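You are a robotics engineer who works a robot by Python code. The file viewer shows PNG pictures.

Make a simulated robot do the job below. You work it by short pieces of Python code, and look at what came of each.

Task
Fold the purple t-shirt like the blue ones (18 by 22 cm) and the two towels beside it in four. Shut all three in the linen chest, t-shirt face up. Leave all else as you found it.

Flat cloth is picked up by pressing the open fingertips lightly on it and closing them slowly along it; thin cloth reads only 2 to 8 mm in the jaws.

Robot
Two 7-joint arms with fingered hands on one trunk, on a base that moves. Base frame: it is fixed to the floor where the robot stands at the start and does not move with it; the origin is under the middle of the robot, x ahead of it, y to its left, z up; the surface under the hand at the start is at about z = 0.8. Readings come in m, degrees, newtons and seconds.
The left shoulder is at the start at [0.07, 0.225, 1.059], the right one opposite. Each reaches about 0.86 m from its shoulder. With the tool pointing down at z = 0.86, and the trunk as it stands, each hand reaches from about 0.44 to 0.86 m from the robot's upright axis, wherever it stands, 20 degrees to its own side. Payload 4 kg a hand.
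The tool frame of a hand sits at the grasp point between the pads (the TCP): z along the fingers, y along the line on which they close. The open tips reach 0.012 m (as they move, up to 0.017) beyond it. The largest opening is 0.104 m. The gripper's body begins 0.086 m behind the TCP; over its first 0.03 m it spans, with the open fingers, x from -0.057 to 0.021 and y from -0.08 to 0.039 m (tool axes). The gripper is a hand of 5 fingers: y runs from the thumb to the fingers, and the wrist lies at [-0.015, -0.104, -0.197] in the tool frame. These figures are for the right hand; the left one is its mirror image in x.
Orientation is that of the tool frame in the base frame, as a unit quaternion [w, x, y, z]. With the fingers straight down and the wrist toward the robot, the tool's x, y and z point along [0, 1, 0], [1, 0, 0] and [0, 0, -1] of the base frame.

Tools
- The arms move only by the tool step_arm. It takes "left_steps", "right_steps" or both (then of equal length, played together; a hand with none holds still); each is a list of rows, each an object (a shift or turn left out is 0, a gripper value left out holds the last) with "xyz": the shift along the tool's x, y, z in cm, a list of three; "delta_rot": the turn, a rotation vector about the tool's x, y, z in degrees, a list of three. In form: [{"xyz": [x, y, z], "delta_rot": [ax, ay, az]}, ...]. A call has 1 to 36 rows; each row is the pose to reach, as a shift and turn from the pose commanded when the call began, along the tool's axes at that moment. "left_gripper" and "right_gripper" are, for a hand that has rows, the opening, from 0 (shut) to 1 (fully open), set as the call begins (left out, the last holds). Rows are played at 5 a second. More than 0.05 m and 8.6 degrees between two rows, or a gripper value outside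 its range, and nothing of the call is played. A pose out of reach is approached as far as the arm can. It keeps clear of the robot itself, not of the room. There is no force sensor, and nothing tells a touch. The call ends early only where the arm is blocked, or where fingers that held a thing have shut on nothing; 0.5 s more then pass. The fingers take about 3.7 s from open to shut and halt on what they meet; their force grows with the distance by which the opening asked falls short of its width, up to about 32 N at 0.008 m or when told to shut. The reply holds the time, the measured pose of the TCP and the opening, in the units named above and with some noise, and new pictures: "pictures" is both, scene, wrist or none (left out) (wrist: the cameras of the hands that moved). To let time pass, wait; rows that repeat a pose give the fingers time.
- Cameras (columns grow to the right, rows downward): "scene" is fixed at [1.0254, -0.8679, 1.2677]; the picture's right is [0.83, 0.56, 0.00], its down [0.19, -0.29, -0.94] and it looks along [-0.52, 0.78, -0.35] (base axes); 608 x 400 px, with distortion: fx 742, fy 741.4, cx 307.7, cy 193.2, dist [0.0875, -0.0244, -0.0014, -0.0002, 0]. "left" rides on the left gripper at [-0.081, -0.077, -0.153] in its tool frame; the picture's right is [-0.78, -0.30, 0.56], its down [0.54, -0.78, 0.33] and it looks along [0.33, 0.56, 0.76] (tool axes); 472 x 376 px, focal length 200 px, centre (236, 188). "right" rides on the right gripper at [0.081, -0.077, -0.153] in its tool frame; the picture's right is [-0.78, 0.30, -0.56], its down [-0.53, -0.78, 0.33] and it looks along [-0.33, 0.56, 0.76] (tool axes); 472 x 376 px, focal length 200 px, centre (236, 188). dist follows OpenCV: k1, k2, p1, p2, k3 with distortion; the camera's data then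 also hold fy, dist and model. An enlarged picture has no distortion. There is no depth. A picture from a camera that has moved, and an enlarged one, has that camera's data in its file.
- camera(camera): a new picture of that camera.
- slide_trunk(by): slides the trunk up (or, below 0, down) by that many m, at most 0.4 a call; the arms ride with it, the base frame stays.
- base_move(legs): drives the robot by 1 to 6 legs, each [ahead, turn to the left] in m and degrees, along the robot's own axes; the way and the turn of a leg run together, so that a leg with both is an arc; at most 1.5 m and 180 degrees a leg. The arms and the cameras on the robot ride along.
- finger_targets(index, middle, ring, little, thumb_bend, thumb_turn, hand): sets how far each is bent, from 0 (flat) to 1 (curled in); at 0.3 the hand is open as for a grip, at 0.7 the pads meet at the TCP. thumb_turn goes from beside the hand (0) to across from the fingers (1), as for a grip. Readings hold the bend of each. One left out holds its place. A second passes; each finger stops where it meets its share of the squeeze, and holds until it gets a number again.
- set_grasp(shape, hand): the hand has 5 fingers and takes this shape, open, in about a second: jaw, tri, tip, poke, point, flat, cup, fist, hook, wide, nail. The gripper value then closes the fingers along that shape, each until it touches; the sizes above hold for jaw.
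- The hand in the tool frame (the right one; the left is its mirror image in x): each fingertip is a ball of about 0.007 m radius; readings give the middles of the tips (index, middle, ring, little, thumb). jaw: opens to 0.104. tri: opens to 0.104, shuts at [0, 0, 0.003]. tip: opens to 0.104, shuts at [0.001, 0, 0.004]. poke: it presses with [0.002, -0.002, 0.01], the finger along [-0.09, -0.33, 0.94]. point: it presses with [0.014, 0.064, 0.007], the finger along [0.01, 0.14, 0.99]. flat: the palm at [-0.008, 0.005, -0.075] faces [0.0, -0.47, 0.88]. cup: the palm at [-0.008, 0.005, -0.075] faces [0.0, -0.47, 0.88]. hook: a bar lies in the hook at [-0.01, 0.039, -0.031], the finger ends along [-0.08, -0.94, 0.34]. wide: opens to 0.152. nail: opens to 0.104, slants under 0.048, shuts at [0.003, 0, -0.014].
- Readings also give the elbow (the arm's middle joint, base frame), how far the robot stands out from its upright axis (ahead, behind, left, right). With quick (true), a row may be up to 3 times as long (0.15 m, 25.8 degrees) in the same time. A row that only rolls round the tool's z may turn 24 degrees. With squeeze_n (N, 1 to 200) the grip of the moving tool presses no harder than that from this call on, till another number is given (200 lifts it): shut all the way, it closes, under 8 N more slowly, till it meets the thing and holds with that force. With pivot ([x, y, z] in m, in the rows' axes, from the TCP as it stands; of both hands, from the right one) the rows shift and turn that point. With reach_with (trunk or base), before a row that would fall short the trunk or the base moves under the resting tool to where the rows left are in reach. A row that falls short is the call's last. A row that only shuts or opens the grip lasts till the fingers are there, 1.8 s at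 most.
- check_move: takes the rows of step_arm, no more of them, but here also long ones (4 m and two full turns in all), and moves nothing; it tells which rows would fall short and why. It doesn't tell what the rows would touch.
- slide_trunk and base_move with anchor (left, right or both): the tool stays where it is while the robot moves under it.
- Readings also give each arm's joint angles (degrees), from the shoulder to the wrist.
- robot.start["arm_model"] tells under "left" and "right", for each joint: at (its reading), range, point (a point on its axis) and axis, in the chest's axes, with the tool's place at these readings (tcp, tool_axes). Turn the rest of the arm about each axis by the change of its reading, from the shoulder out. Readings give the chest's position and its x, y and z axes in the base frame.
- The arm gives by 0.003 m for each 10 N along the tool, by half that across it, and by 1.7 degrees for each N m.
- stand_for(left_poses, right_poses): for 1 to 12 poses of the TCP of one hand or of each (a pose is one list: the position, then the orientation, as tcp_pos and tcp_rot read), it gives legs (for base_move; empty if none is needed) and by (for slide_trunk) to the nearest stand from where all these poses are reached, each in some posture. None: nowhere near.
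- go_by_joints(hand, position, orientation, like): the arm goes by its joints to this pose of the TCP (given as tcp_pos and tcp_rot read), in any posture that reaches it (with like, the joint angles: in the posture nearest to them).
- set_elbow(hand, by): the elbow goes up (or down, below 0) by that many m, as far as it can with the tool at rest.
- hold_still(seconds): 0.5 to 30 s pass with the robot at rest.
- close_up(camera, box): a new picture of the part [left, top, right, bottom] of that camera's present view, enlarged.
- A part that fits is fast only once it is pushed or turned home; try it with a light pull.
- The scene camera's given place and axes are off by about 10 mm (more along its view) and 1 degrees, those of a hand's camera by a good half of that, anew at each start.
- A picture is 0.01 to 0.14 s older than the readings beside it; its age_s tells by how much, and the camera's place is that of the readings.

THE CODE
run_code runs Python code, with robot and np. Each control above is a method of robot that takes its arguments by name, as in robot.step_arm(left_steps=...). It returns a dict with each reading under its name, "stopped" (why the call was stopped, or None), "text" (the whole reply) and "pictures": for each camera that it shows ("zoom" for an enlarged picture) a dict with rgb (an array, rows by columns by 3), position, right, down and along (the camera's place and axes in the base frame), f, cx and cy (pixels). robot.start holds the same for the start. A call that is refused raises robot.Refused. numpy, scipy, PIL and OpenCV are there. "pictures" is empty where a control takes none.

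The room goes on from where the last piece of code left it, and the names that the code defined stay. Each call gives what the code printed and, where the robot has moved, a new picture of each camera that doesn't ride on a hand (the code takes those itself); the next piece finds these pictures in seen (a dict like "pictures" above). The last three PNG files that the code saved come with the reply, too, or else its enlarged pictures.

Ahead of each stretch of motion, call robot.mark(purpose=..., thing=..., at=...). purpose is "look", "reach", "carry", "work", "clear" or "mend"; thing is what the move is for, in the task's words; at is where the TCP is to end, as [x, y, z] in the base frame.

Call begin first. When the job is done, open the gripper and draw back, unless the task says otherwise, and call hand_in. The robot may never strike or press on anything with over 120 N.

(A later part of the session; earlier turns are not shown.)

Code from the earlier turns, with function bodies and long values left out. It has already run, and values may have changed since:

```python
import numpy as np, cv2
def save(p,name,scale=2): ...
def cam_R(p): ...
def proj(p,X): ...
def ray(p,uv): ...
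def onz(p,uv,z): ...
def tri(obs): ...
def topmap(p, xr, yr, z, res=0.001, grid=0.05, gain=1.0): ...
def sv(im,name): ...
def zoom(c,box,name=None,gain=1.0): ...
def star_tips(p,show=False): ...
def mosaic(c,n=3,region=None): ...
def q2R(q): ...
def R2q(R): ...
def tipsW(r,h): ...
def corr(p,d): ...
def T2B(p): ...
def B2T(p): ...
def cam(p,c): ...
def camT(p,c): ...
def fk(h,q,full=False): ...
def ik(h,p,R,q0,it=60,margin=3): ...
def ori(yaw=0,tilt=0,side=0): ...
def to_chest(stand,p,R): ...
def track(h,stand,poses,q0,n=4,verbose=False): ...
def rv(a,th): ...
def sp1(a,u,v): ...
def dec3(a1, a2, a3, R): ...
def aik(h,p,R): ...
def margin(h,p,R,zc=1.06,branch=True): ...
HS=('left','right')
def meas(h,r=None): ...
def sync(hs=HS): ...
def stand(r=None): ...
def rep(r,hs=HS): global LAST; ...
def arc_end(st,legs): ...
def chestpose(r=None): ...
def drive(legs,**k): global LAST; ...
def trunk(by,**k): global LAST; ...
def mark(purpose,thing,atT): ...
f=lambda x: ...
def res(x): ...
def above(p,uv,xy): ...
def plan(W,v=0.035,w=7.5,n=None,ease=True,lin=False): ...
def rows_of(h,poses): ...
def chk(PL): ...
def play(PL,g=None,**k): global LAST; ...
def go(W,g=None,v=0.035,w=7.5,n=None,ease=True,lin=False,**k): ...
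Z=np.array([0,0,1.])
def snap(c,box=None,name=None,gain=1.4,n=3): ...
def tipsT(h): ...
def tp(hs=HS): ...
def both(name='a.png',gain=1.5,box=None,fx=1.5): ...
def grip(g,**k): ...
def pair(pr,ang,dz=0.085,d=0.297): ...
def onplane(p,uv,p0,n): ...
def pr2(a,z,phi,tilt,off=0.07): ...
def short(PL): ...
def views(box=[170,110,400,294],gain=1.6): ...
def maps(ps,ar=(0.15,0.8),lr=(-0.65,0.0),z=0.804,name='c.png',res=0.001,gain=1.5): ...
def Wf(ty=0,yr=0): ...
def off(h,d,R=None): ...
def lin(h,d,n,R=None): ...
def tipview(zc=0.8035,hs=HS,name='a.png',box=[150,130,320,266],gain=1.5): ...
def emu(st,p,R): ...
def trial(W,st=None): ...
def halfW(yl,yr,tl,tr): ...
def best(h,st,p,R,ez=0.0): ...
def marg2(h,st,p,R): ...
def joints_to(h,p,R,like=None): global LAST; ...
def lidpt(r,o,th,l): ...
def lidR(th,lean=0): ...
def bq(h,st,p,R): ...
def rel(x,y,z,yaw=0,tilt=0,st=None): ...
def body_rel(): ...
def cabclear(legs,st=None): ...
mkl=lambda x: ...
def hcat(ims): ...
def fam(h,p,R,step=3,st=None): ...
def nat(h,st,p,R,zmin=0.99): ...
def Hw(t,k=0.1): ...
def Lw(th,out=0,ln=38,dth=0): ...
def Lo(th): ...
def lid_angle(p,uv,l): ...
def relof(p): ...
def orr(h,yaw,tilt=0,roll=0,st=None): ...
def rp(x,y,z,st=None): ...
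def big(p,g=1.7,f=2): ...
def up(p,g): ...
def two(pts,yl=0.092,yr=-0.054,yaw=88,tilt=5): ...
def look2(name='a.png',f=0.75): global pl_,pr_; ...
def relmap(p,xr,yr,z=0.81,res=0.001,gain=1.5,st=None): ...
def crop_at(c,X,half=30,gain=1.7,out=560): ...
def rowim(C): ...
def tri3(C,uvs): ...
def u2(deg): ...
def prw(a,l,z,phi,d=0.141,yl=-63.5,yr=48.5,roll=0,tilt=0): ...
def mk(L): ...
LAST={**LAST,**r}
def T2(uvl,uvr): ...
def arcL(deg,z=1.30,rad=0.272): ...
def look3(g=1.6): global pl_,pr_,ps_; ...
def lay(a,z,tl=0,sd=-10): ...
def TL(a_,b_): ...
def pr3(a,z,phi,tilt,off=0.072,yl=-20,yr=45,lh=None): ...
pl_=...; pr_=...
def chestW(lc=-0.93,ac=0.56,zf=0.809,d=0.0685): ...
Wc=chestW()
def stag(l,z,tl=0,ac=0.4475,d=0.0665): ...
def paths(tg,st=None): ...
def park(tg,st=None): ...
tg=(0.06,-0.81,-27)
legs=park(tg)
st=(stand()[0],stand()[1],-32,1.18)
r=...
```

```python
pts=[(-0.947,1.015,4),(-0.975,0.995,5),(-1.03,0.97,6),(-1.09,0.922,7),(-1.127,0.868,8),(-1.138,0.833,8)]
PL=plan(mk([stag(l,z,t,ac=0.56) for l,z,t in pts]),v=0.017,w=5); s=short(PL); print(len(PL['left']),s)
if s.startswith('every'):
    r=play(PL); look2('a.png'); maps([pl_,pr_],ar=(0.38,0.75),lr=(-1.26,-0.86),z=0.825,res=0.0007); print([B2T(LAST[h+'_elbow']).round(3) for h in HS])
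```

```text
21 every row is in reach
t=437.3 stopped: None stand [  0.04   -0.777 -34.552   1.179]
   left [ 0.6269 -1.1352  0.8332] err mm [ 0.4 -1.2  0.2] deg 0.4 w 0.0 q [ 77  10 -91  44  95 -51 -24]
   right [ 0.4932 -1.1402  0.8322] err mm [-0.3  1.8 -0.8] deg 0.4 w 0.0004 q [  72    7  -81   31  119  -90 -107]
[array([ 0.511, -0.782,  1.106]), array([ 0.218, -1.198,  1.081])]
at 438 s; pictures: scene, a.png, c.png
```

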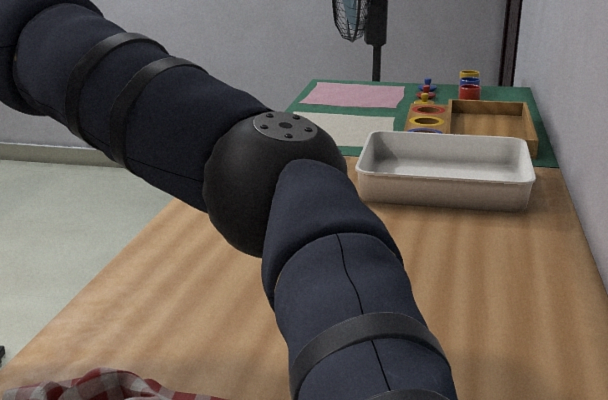

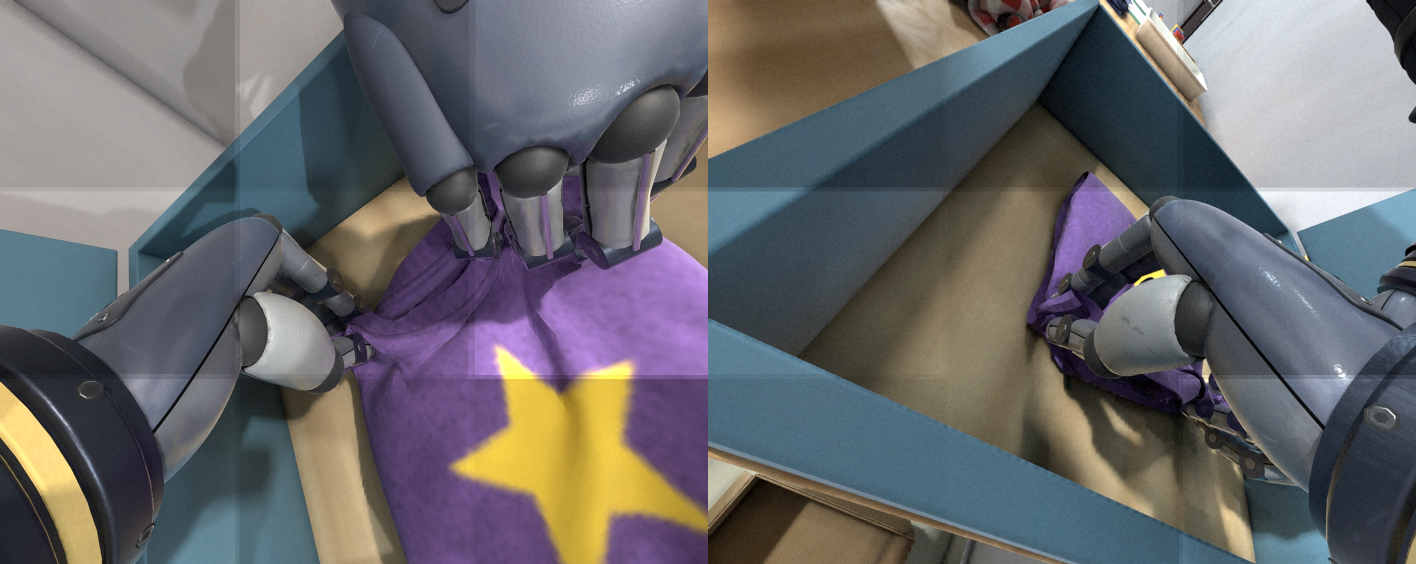

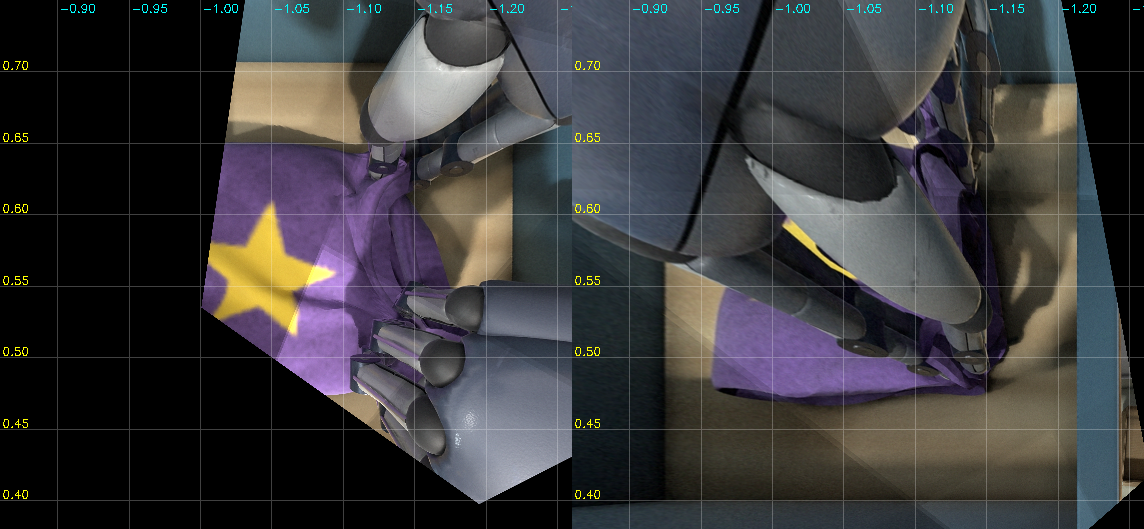

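```python
pts=[(-1.143,0.836,5),(-1.152,0.841,1),(-1.162,0.846,-2),(-1.163,0.87,-2)]
PL=plan(mk([stag(l,z,t,ac=0.56) for l,z,t in pts]),v=0.007,w=2); s=short(PL); print(len(PL['left']),s)
if s.startswith('every'):
    mark('clear','purple t-shirt',[0.49,-1.10,1.02])
    r=play(PL,{'left':0.25,'right':0.25})
    r=go({'left':[([0.625,-1.13,0.94],ori(-88,0)),([0.58,-0.99,1.04],ori(-88,0))],'right':[([0.493,-1.15,0.94],ori(90,0)),([0.44,-1.12,1.04],ori(60,0))]},v=0.03)
    look2('a.png'); maps([pl_,pr_],ar=(0.38,0.75),lr=(-1.26,-0.86),z=0.828,res=0.0006)
```

```text
11 every row is in reach
t=440.2 stopped: None stand [  0.041  -0.778 -34.546   1.179]
   left [ 0.6268 -1.1602  0.8698] err mm [ 0.3 -1.2 -0.2] deg 0.3 w 0.0281 q [ 77  14 -87  50  95 -45 -24]
   right [ 0.4927 -1.1653  0.8685] err mm [-0.8  1.7 -1.5] deg 0.5 w 0.0243 q [ 78  12 -86  43 116 -87 -99]
t=443.5 stopped: None stand [  0.041  -0.777 -34.546   1.177]
   left [ 0.5804 -0.9904  1.0393] err mm [ 0.4 -0.4 -0.7] deg 0.1 w 0.0281 q [ 96  47 -88  98  96 -59  -2]
   right [ 0.4391 -1.1203  1.0381] err mm [-0.9 -0.3 -1.9] deg 0.6 w 0.0243 q [ 92  35 -83  90 116 -70 -42]
at 444 s; pictures: scene, a.png, c.png
```

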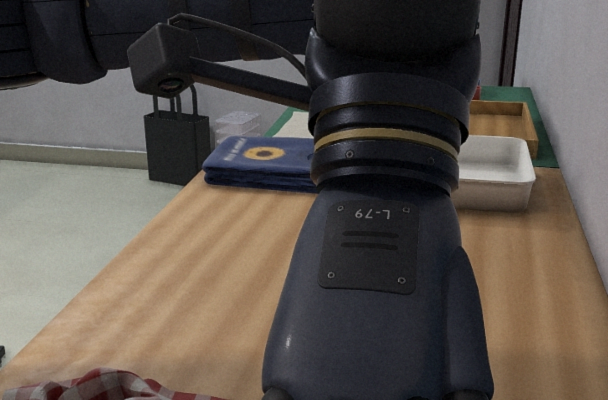

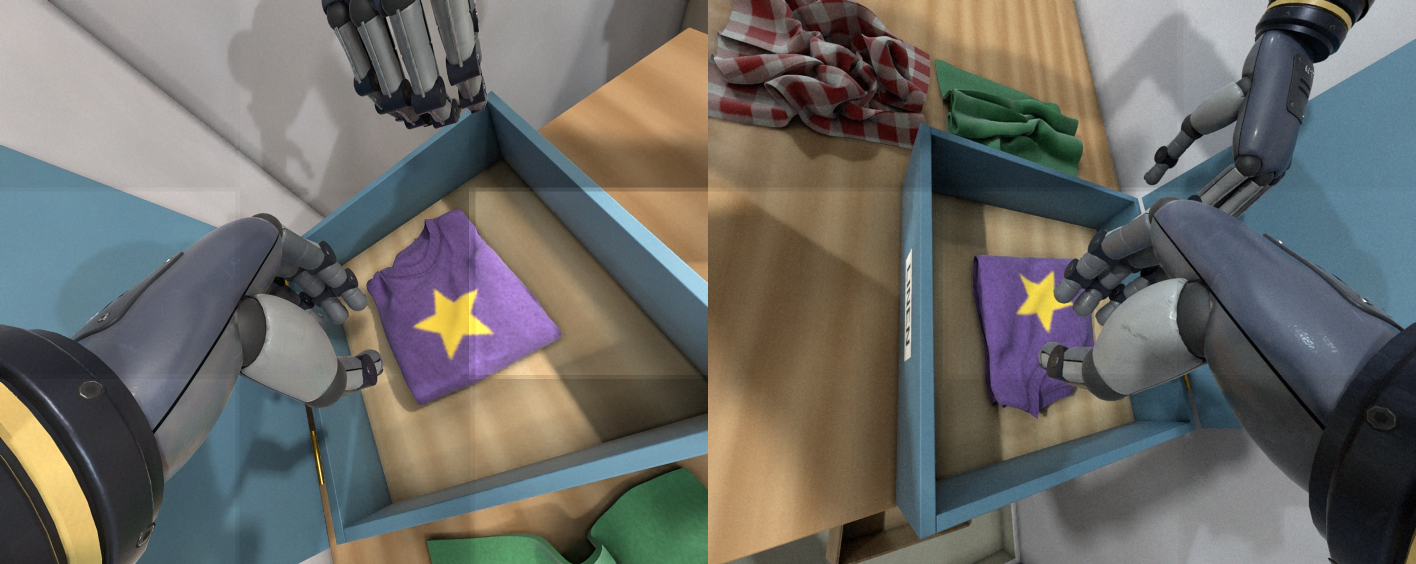

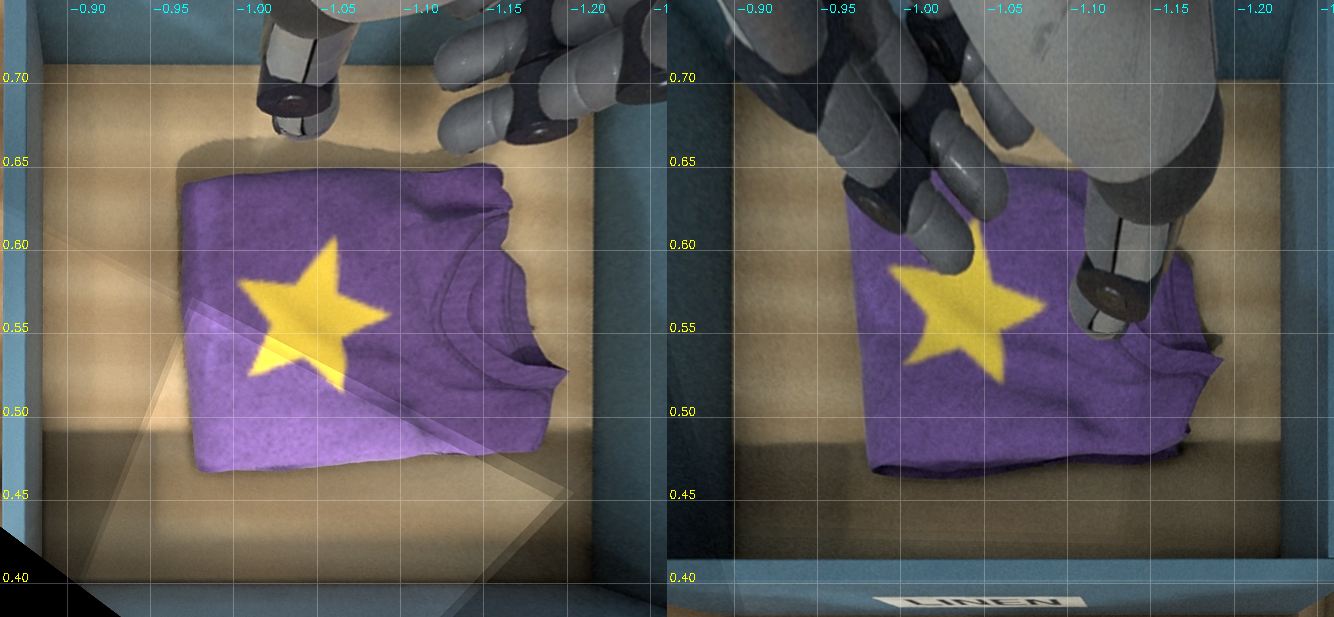

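```python
zl_=snap('left',[235,130,385,280]); zr_=snap('right',[160,160,290,290])
ims=[np.clip(p['rgb']*g,0,255).astype(np.uint8) for p,g in ((zl_,2.2),(zr_,2.6))]
sv(cv2.resize(np.hstack(ims),None,fx=2,fy=2,interpolation=cv2.INTER_CUBIC),'a.png')
for nm,a_,b_ in [('star top',(477,290),(1049,333)),('star R',(494,333),(1017,313)),('collar tip',(425,220),(1037,417)),('fold near',(561,338),(975,257))]:
    X,e=TL(a_,b_); print(nm,X.round(3),np.round(e,4))
```

```text
star top [ 0.532 -1.076  0.85 ] [0.0256 0.0256]
star R [ 0.539 -1.035  0.769] [0.0156 0.0156]
collar tip [ 0.527 -1.19   0.84 ] [0.0008 0.0008]
fold near [ 0.47  -0.979  0.818] [0.0012 0.0012]
at 444 s; pictures: a.png
```

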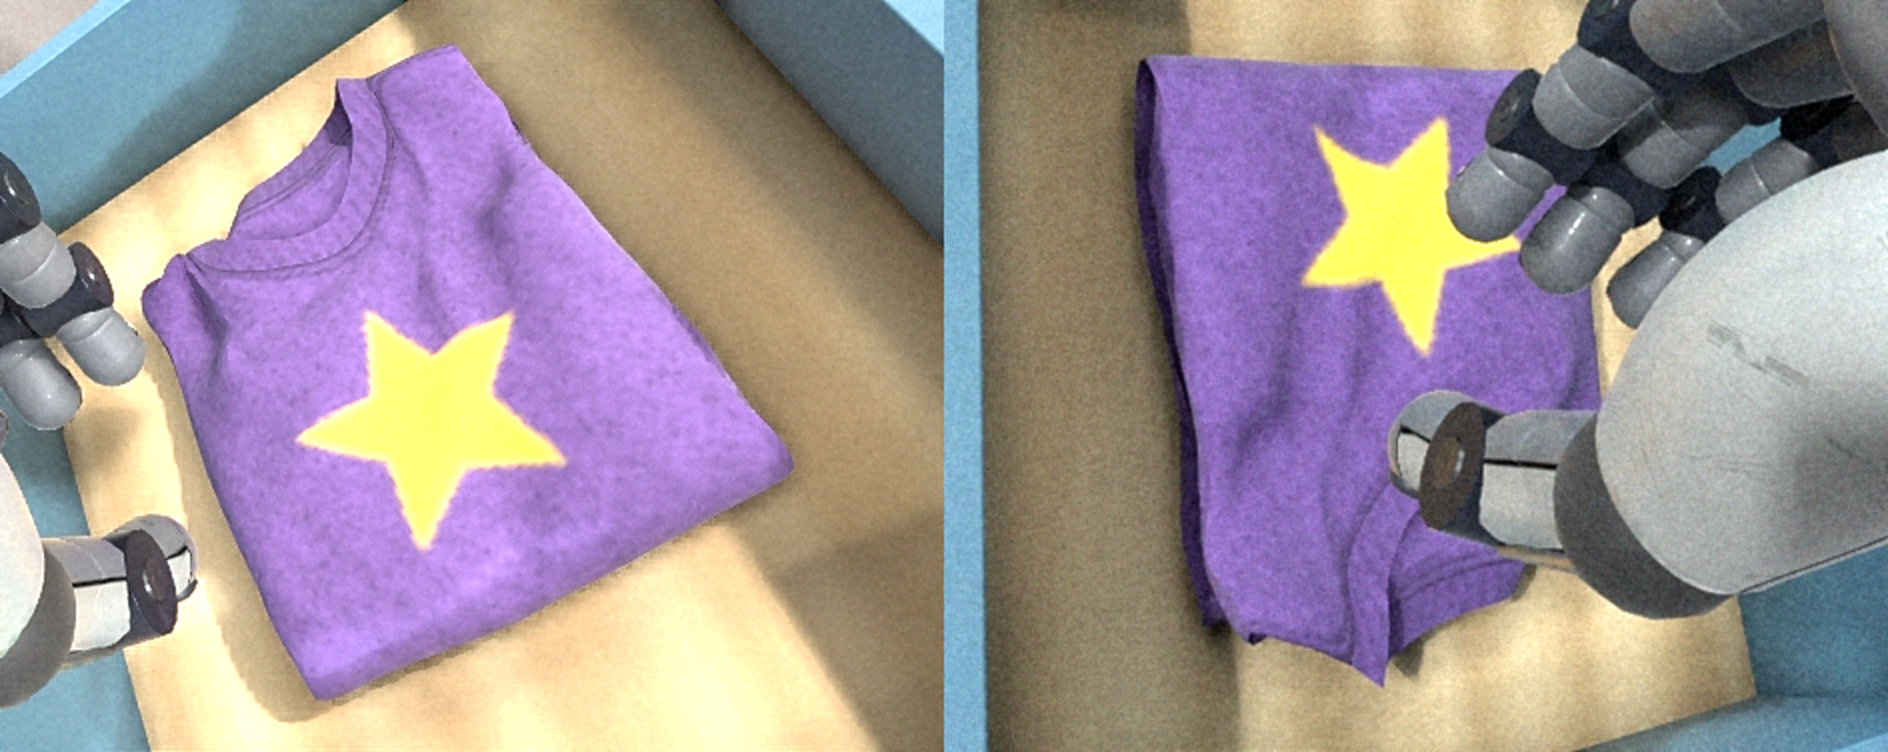

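```python
legs=[[-0.225,34.5]]; print(cabclear(legs))
mark('reach','towels',[0.21,-0.83,0.95])
r=trunk(0.063); r=drive(legs)
PL=plan({'left':[([0.27,-0.58,1.0],ori(-50,0))],'right':[([0.27,-0.89,1.0],ori(50,0))]},v=0.035); s=short(PL); print(len(PL['left']),s)
if s.startswith('every'):
    r=play(PL,{'left':0.3,'right':0.3})
    look2('a.png'); maps([pl_,pr_],ar=(0.14,0.50),lr=(-0.92,-0.54),z=0.806,res=0.0005)
```

```text
(np.float64(0.11087353894940905), array([-0.171, -0.712, -0.046]))
t=444.8 stopped: None stand [  0.041  -0.778 -34.546   1.24 ]
   left [ 0.5805 -0.9901  1.1013] err mm [0. 0. 0.] deg 0.0 w 0.0281 q [ 96  47 -88  99  96 -59  -2]
   right [ 0.4397 -1.1203  1.1004] err mm [0. 0. 0.] deg 0.0 w 0.0243 q [ 93  35 -84  90 117 -69 -43]
t=447.4 stopped: None stand [-0.172 -0.711  0.331  1.24 ]
   left [ 0.3921 -0.5774  1.1023] err mm [0. 0. 0.] deg 0.0 w 0.0281 q [ 96  47 -88  98  96 -59  -2]
   right [ 0.3506 -0.7643  1.1016] err mm [0. 0. 0.] deg 0.0 w 0.0243 q [ 93  35 -84  90 117 -69 -43]
8 every row is in reach
t=449.5 stopped: None stand [-0.171 -0.712  0.342  1.24 ]
   left [ 0.2702 -0.5805  1.0001] err mm [ 0.2 -0.5  0.1] deg 0.3 w 0.0315 q [ 88  59 -96 127  70 -50  24]
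   right [ 0.271  -0.8902  1.    ] err mm [ 1.  -0.2 -0. ] deg 0.4 w 0.03 q [ 88  68 -96 127  77 -48  12]
at 450 s; pictures: scene, a.png, c.png
```

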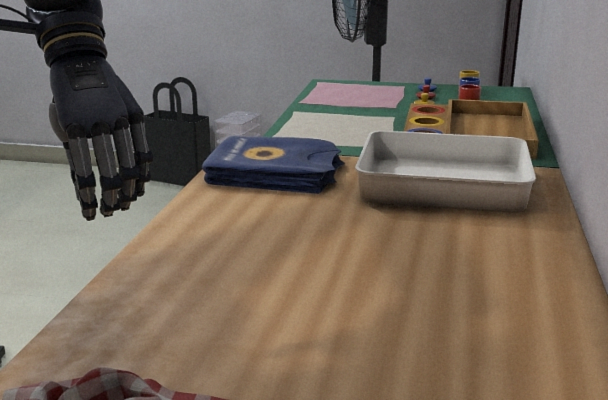

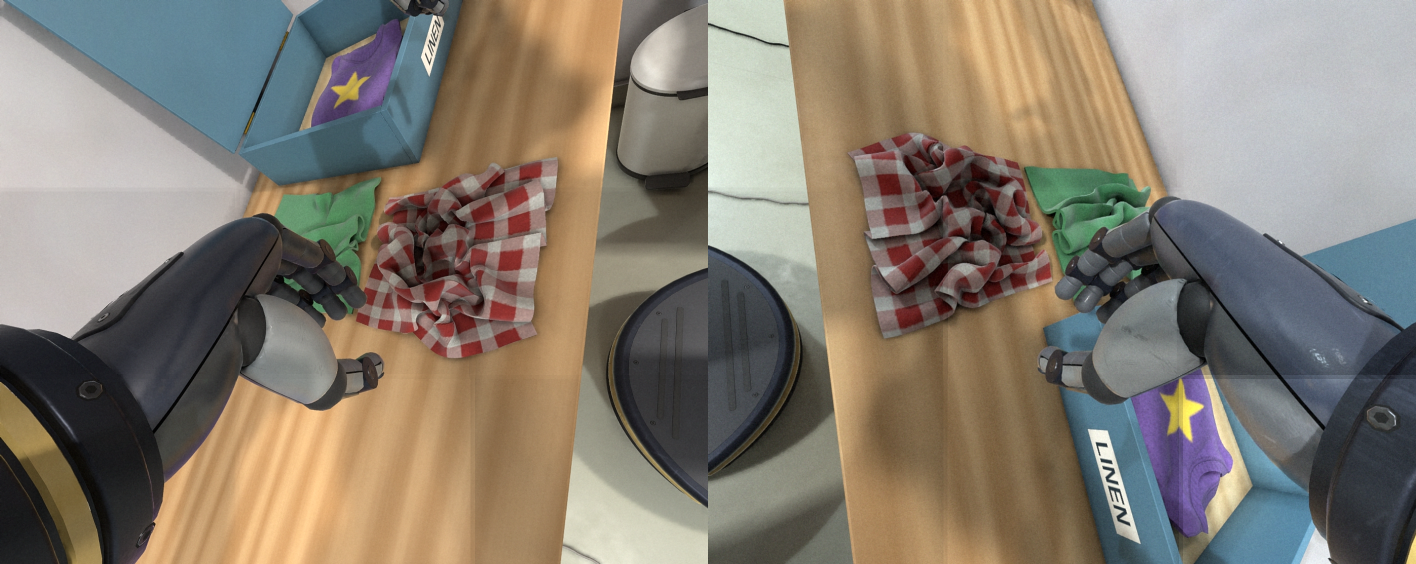

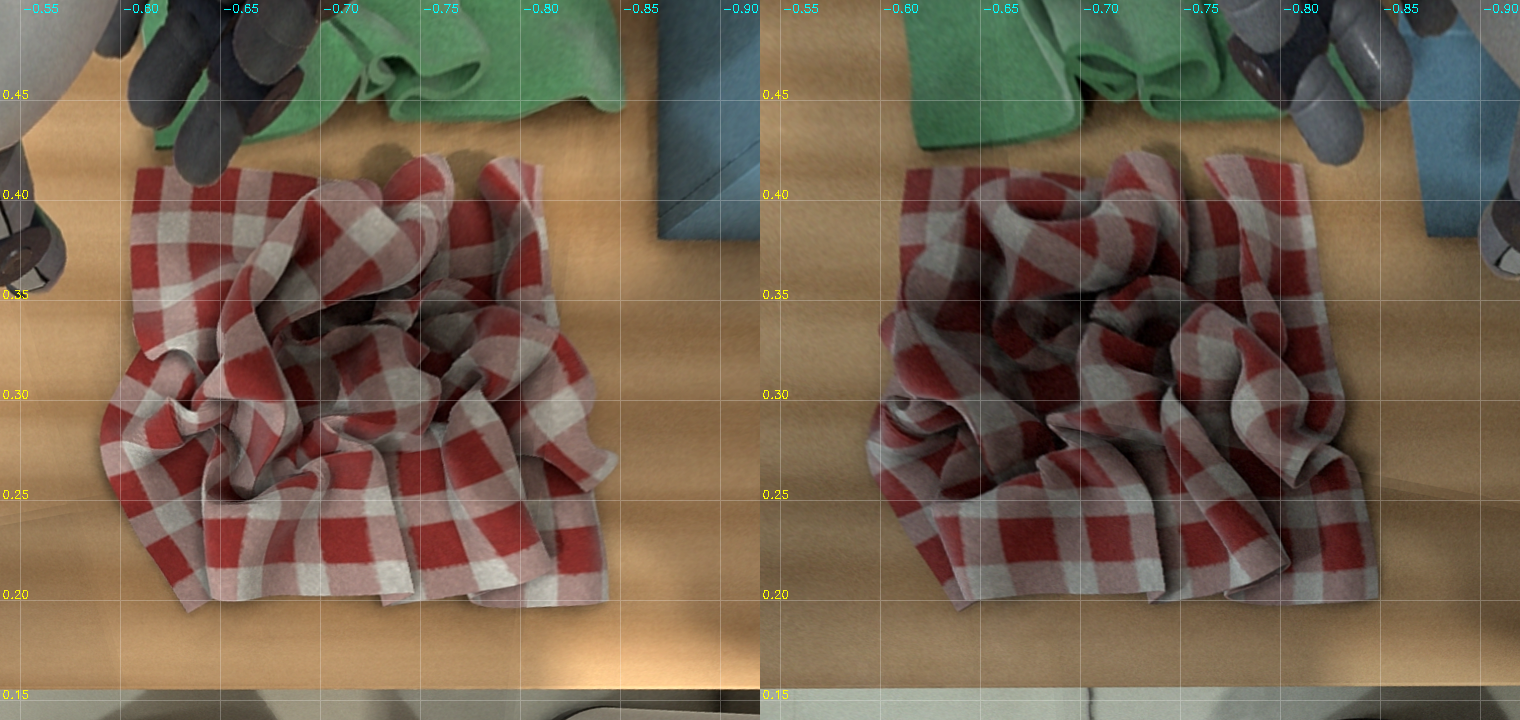

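```python
C1=[crop_at('left',np.array([0.215,-0.645,0.805]),32,2.0),crop_at('right',np.array([0.215,-0.645,0.805]),32,2.4),crop_at('left',np.array([0.215,-0.82,0.805]),32,2.0)]
C2=[crop_at('left',np.array([0.40,-0.79,0.815]),32,2.0),crop_at('right',np.array([0.40,-0.79,0.815]),32,2.4),crop_at('right',np.array([0.215,-0.82,0.805]),32,2.4)]
sv(np.vstack([rowim(C1),rowim(C2)]),'a.png')
```

```text
at 450 s; pictures: a.png
```

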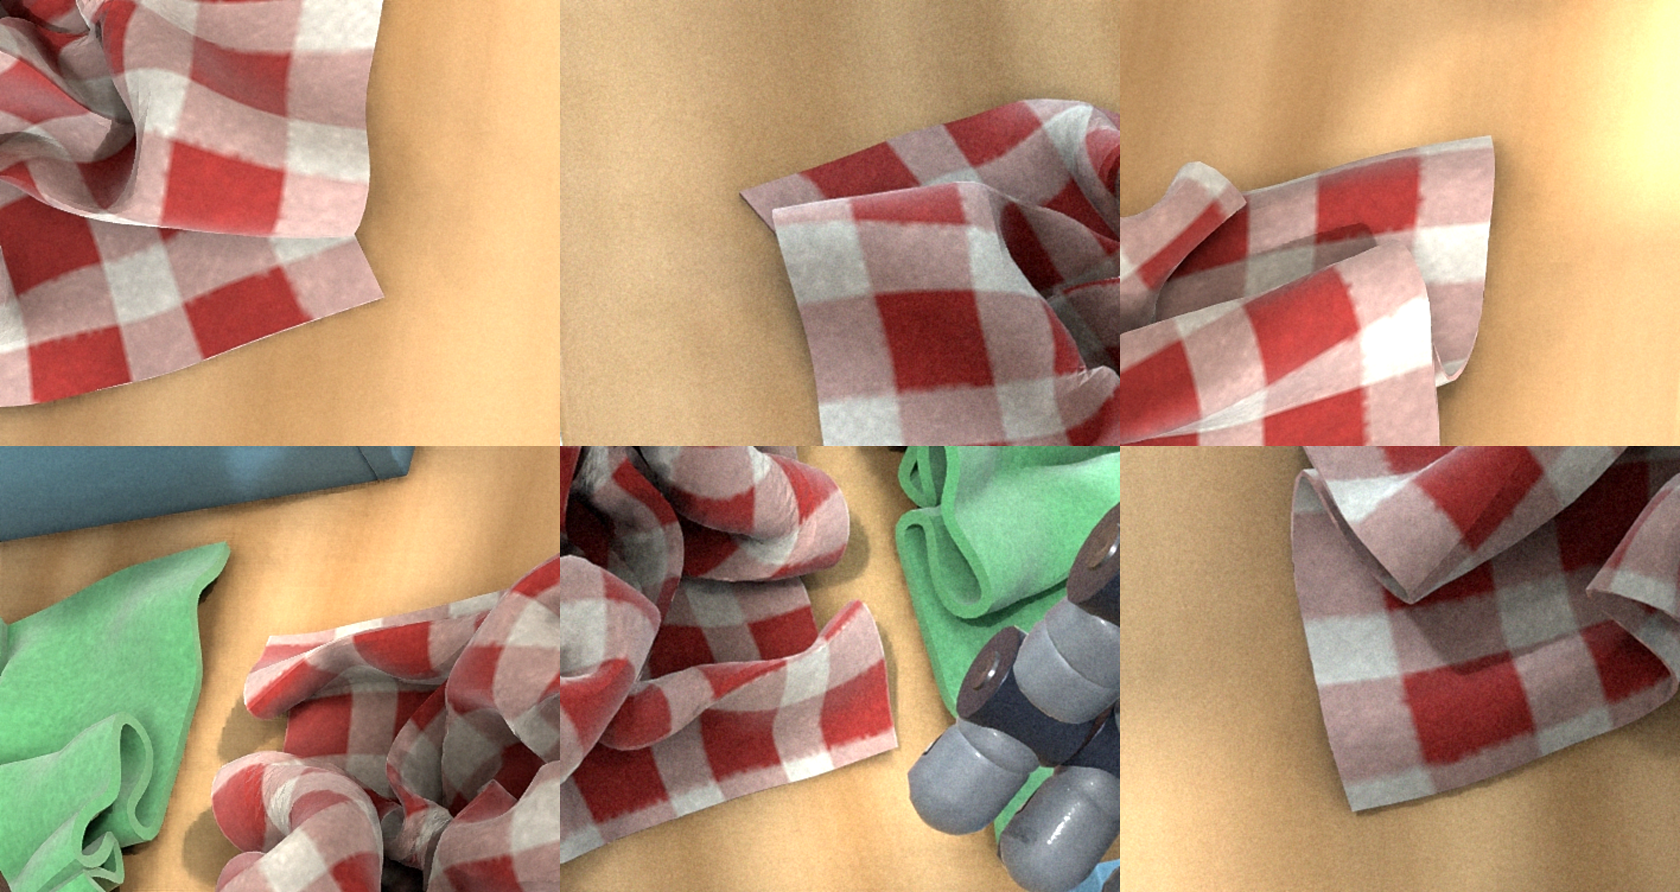

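```python
GR=np.array([0.214,-0.833,0]); RR_=ori(30,2); RL_=ori(-30,2)
PL=plan({'left':[([0.225,-0.61,0.91],RL_),([0.22,-0.615,0.885],RL_)],'right':[(GR+0.89*Z,RR_),(GR+0.83*Z,RR_)]},v=0.03); s=short(PL); print(len(PL['left']),s)
print(short(plan({'right':[(GR+0.811*Z,RR_)]})))
if s.startswith('every'):
    mark('reach','towels',GR+0.811*Z)
    r=play(PL,{'left':0.27,'right':0.25}); tipview(0.802)
```

```text
9 every row is in reach
every row is in reach
t=452.6 stopped: None stand [-0.172 -0.712  0.337  1.241]
   left [ 0.2203 -0.6154  0.8853] err mm [ 0.3 -0.4  0.3] deg 0.3 w 0.0293 q [ 64  50 -99 133  21 -62  68]
   right [ 0.2144 -0.8329  0.8306] err mm [0.4 0.1 0.6] deg 0.3 w 0.0255 q [  56   54 -101  128   11  -54   69]
at 453 s; pictures: scene, a.png
```

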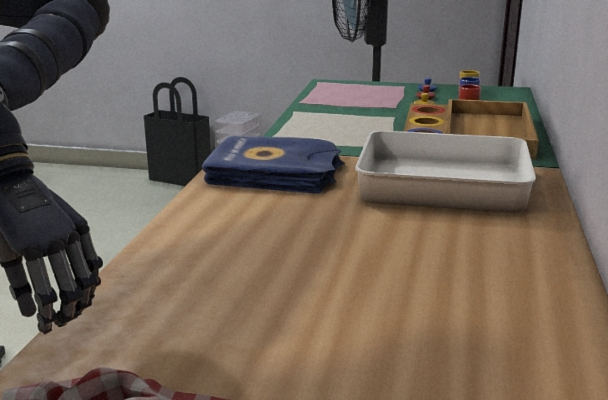

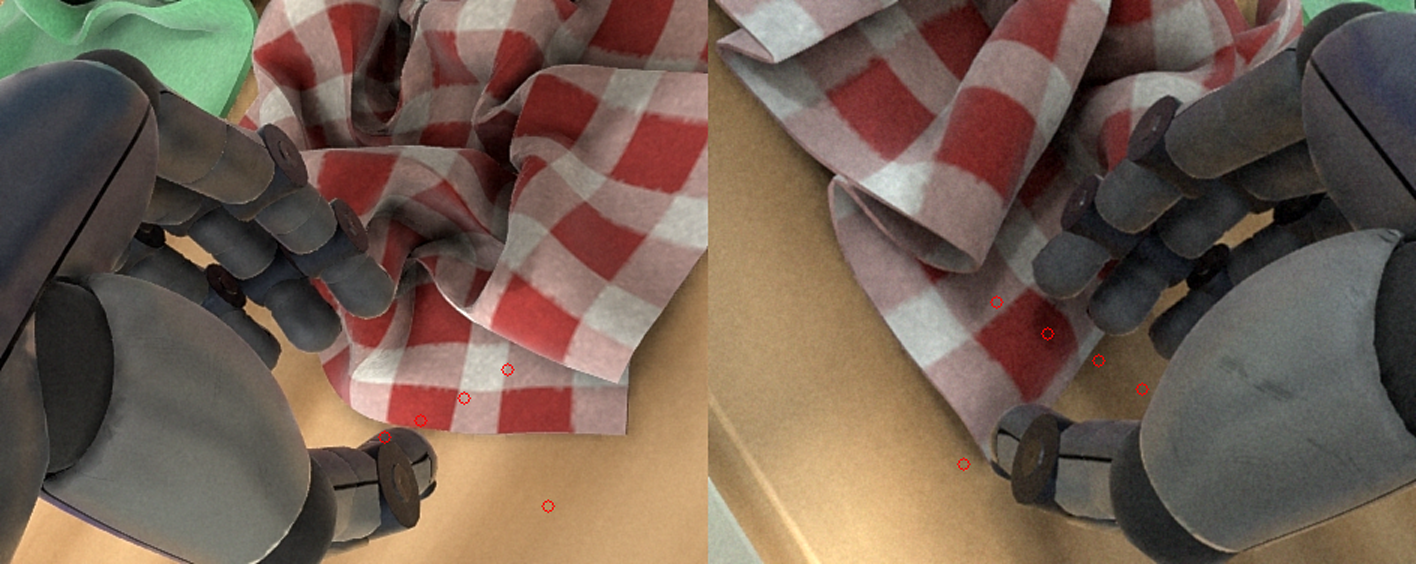

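```python
GR=GR+[0.003,-0.002,0]
r=go({'right':[(GR+0.8105*Z,RR_)]},v=0.012); tp(('right',))
mark('work','towels',[0.225,-0.96,0.86])
r=grip({'right':0}); tp(('right',))
r=go({'right':[([0.217,-0.85,0.85],RR_),([0.222,-0.92,0.865],ori(33,2)),([0.225,-0.97,0.865],ori(35,2))]},v=0.02)
look2('a.png'); maps([pl_],ar=(0.14,0.50),lr=(-0.92,-0.54),z=0.803,res=0.0006)
```

```text
t=453.5 stopped: None stand [-0.172 -0.712  0.337  1.24 ]
   right [ 0.2176 -0.8345  0.813 ] err mm [0.6 0.5 2.5] deg 0.4 w 0.0255 q [  56   53 -103  125    9  -52   71]
     right tips z [0.8091 0.8091 0.8126 0.8262 0.8096] y [ 0.02    0.0203  0.0218  0.0221 -0.0209] [0.6, 0.6, 0.6, 0.6, 0.6, 1.0]
t=455.8 stopped: None stand [-0.172 -0.712  0.337  1.24 ]
   right [ 0.2178 -0.8343  0.8138] err mm [0.8 0.7 3.3] deg 0.5 w 0.0 q [  56   53 -103  126    9  -52   71]
     right tips z [0.8096 0.8089 0.8143 0.8261 0.8103] y [ 0.0012  0.004  -0.0002  0.0018 -0.001 ] [0.71, 0.7, 0.72, 0.72, 0.7, 1.0]
t=458.3 stopped: None stand [-0.172 -0.712  0.337  1.24 ]
   right [ 0.226  -0.9703  0.8654] err mm [ 1.  -0.3  0.4] deg 0.3 w 0.0 q [  68   80 -106  127   36  -28   39]
at 458 s; pictures: scene, a.png, c.png
```

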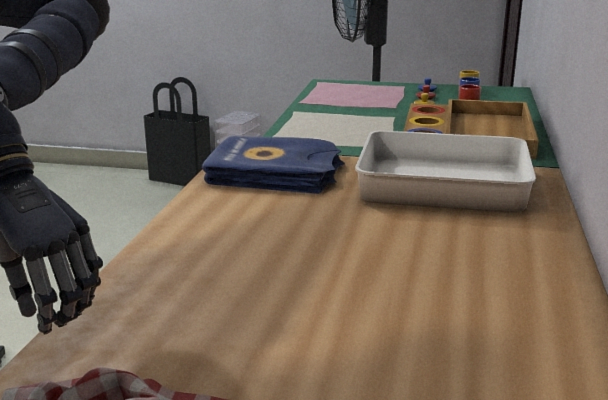

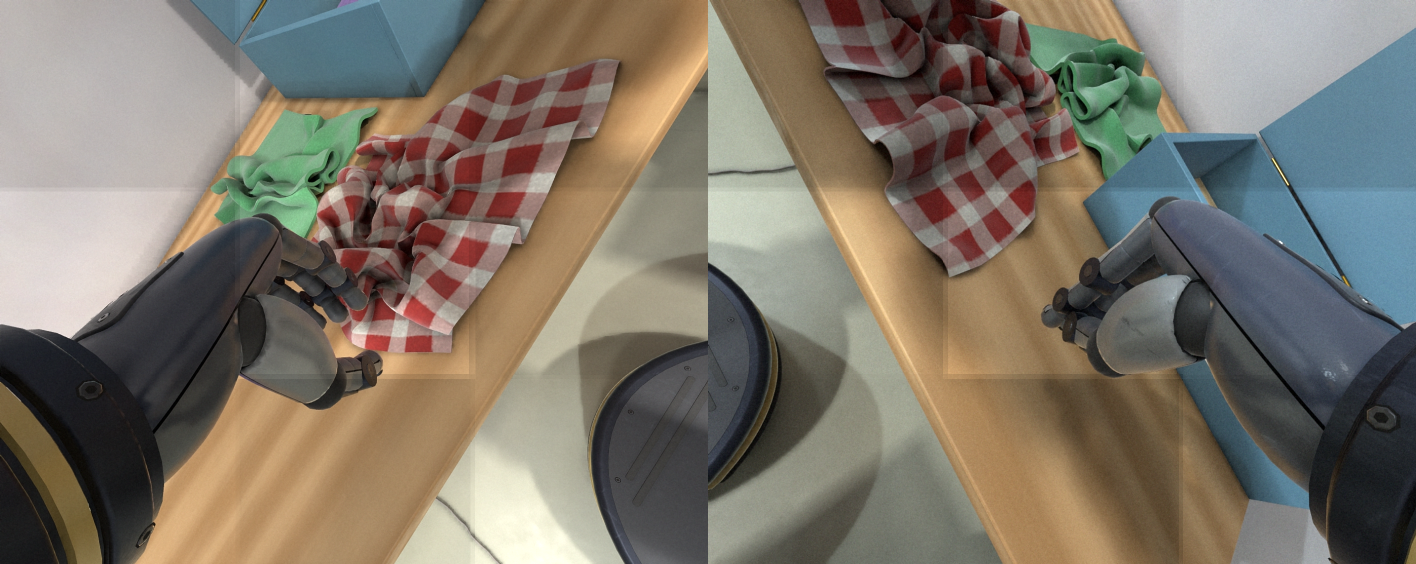

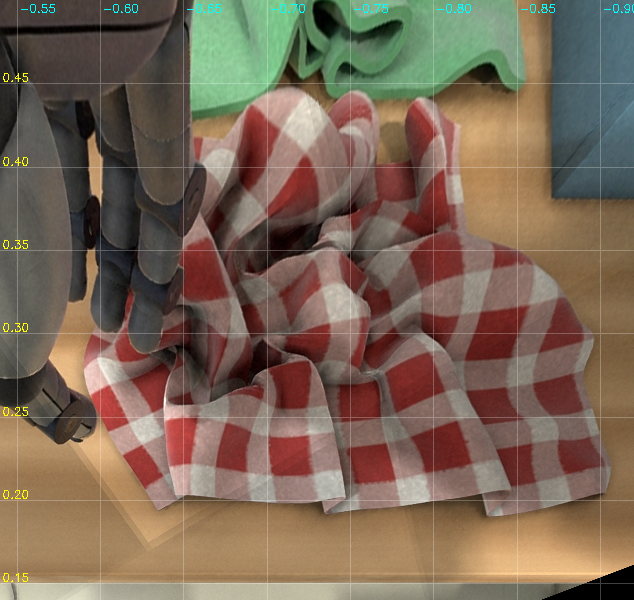

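```python
Xc=onz(pr_,(np.array((952,276.))-[708,0])*2,0.802); print(Xc.round(3))
GR=Xc*[1,1,0]+0.036*u2(48); RR_=ori(45,1)
PL=plan({'right':[(GR+0.86*Z+[0,-0.02,0],RR_),(GR+0.828*Z,RR_)]},v=0.022); s=short(PL); print(len(PL['right']),s)
if s.startswith('every'):
    mark('mend','towels',GR+0.811*Z)
    r=play(PL,{'right':0.35}); tipview(0.802,hs=('right',))
```

```text
[ 0.207 -0.905  0.802]
7 every row is in reach
t=460.2 stopped: None stand [-0.172 -0.712  0.337  1.24 ]
   right [ 0.2322 -0.8773  0.8285] err mm [0.8 0.7 0.5] deg 0.3 w 0.0365 q [  65   62 -107  122   30  -33   44]
at 460 s; pictures: scene, a.png
```

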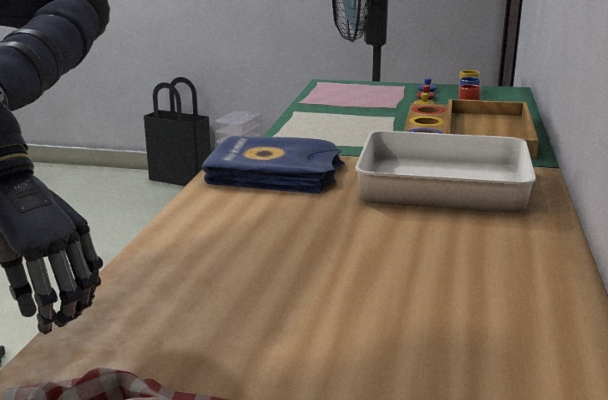

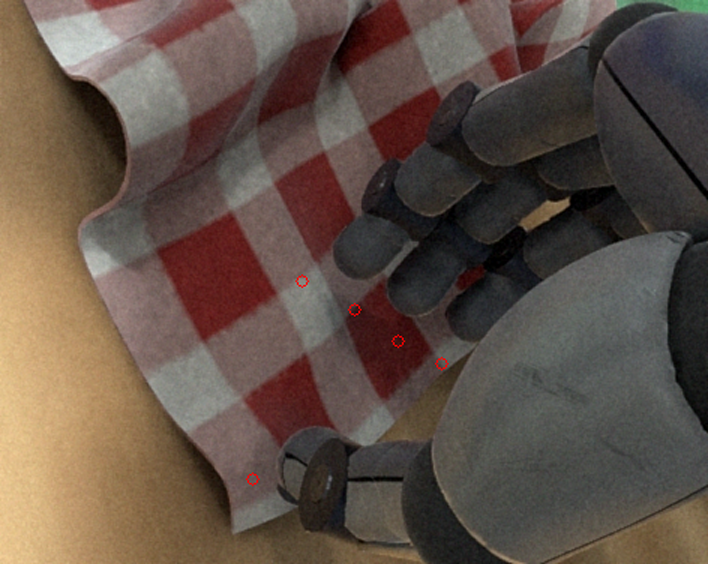

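```python
GR=GR-0.002*u2(48)
r=go({'right':[(GR+0.8105*Z,RR_)]},v=0.012); tp(('right',))
mark('work','towels',[0.235,-1.0,0.87])
r=grip({'right':0}); tp(('right',)); both(box=[170,150,310,262])
r=go({'right':[([0.232,-0.89,0.85],RR_),([0.235,-0.95,0.87],ori(45,1)),([0.235,-1.0,0.875],ori(45,1))]},v=0.02)
look2('b.png'); maps([pl_],ar=(0.14,0.50),lr=(-1.02,-0.54),z=0.803,res=0.0007)
```

```text
t=461.1 stopped: None stand [-0.172 -0.711  0.337  1.24 ]
   right [ 0.2307 -0.8786  0.813 ] err mm [0.6 0.9 2.5] deg 0.1 w 0.0365 q [  63   61 -106  120   27  -32   44]
     right tips z [0.8096 0.8093 0.8134 0.8254 0.8093] y [ 0.0252  0.0245  0.026   0.0278 -0.0268] [0.56, 0.56, 0.56, 0.56, 0.56, 1.0]
t=463.5 stopped: None stand [-0.172 -0.711  0.337  1.24 ]
   right [ 0.2309 -0.8791  0.8128] err mm [0.8 0.4 2.3] deg 0.1 w 0.0 q [  63   62 -106  120   27  -31   44]
     right tips z [0.8089 0.8095 0.8132 0.8249 0.8094] y [ 0.003  -0.0021 -0.0004  0.0014 -0.0073] [0.7, 0.72, 0.72, 0.72, 0.71, 1.0]
t=465.9 stopped: None stand [-0.172 -0.712  0.337  1.24 ]
   right [ 0.2355 -1.0002  0.8752] err mm [ 0.5 -0.2  0.2] deg 0.3 w 0.0 q [  84   82 -118  120   73  -24   -3]
at 466 s; pictures: scene, a.png, b.png, c.png
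```

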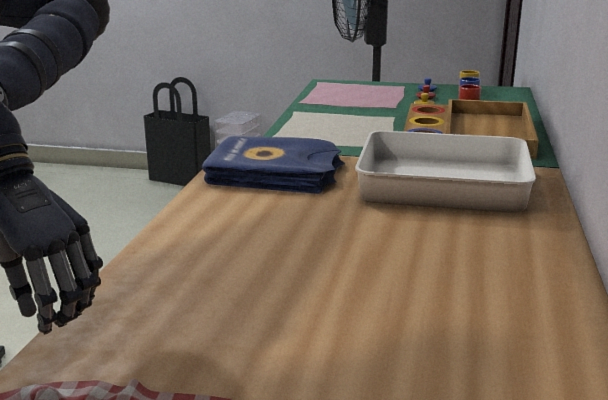

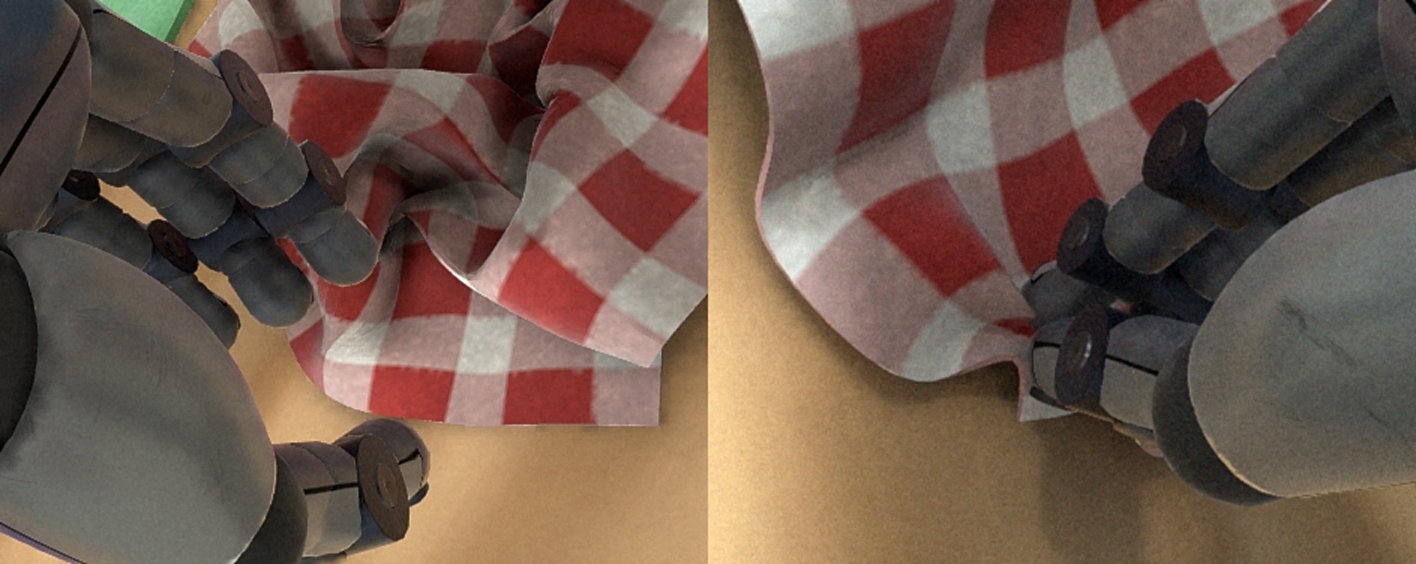

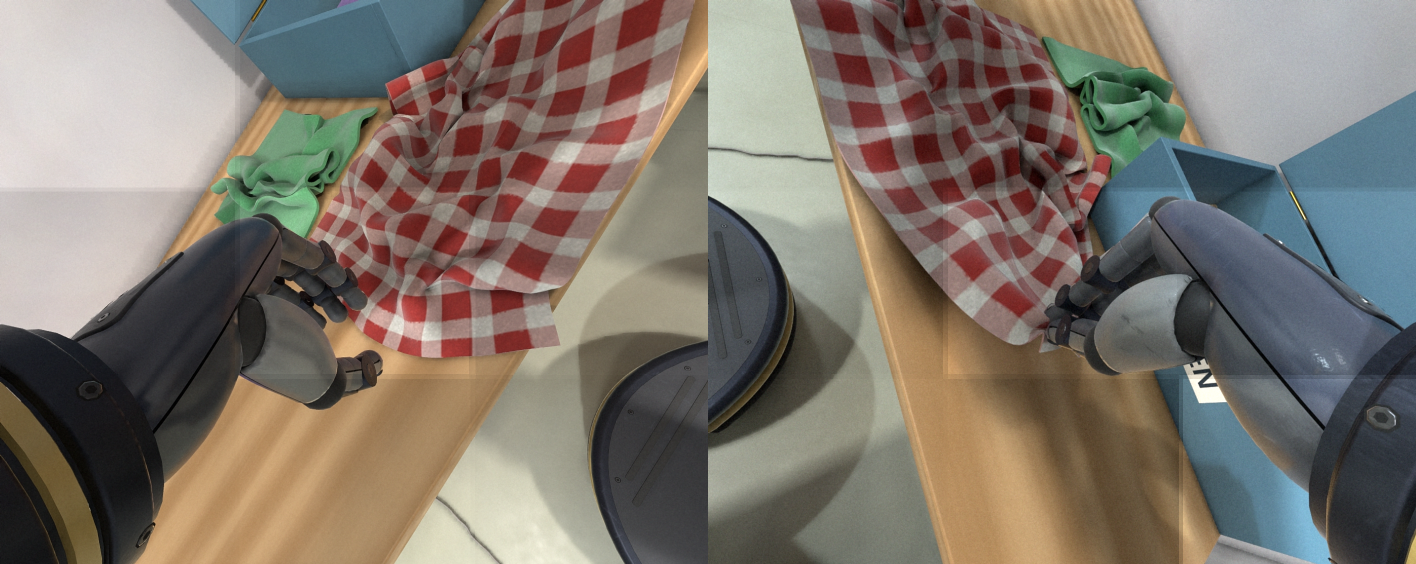

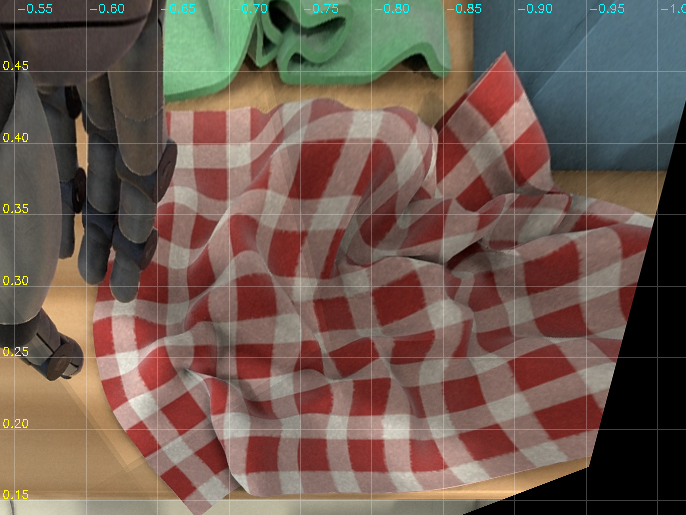

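```python
PL=plan({'right':[([0.28,-1.03,0.90],ori(50,1)),([0.33,-1.05,0.945],ori(55,1))]},v=0.018); s=short(PL); print(len(PL['right']),s)
if s.startswith('every'):
    mark('work','towels',[0.33,-1.05,0.945])
    r=play(PL); look2('b.png'); maps([pl_,pr_],ar=(0.12,0.50),lr=(-1.02,-0.54),z=0.803,res=0.0007)
```

```text
9 every row is in reach
t=468.3 stopped: None stand [-0.172 -0.712  0.337  1.24 ]
   right [ 0.3308 -1.05    0.9452] err mm [0.8 0.  0.2] deg 0.3 w 0.0 q [  89   75 -106   99  115  -43  -46]
at 469 s; pictures: scene, b.png, c.png
```

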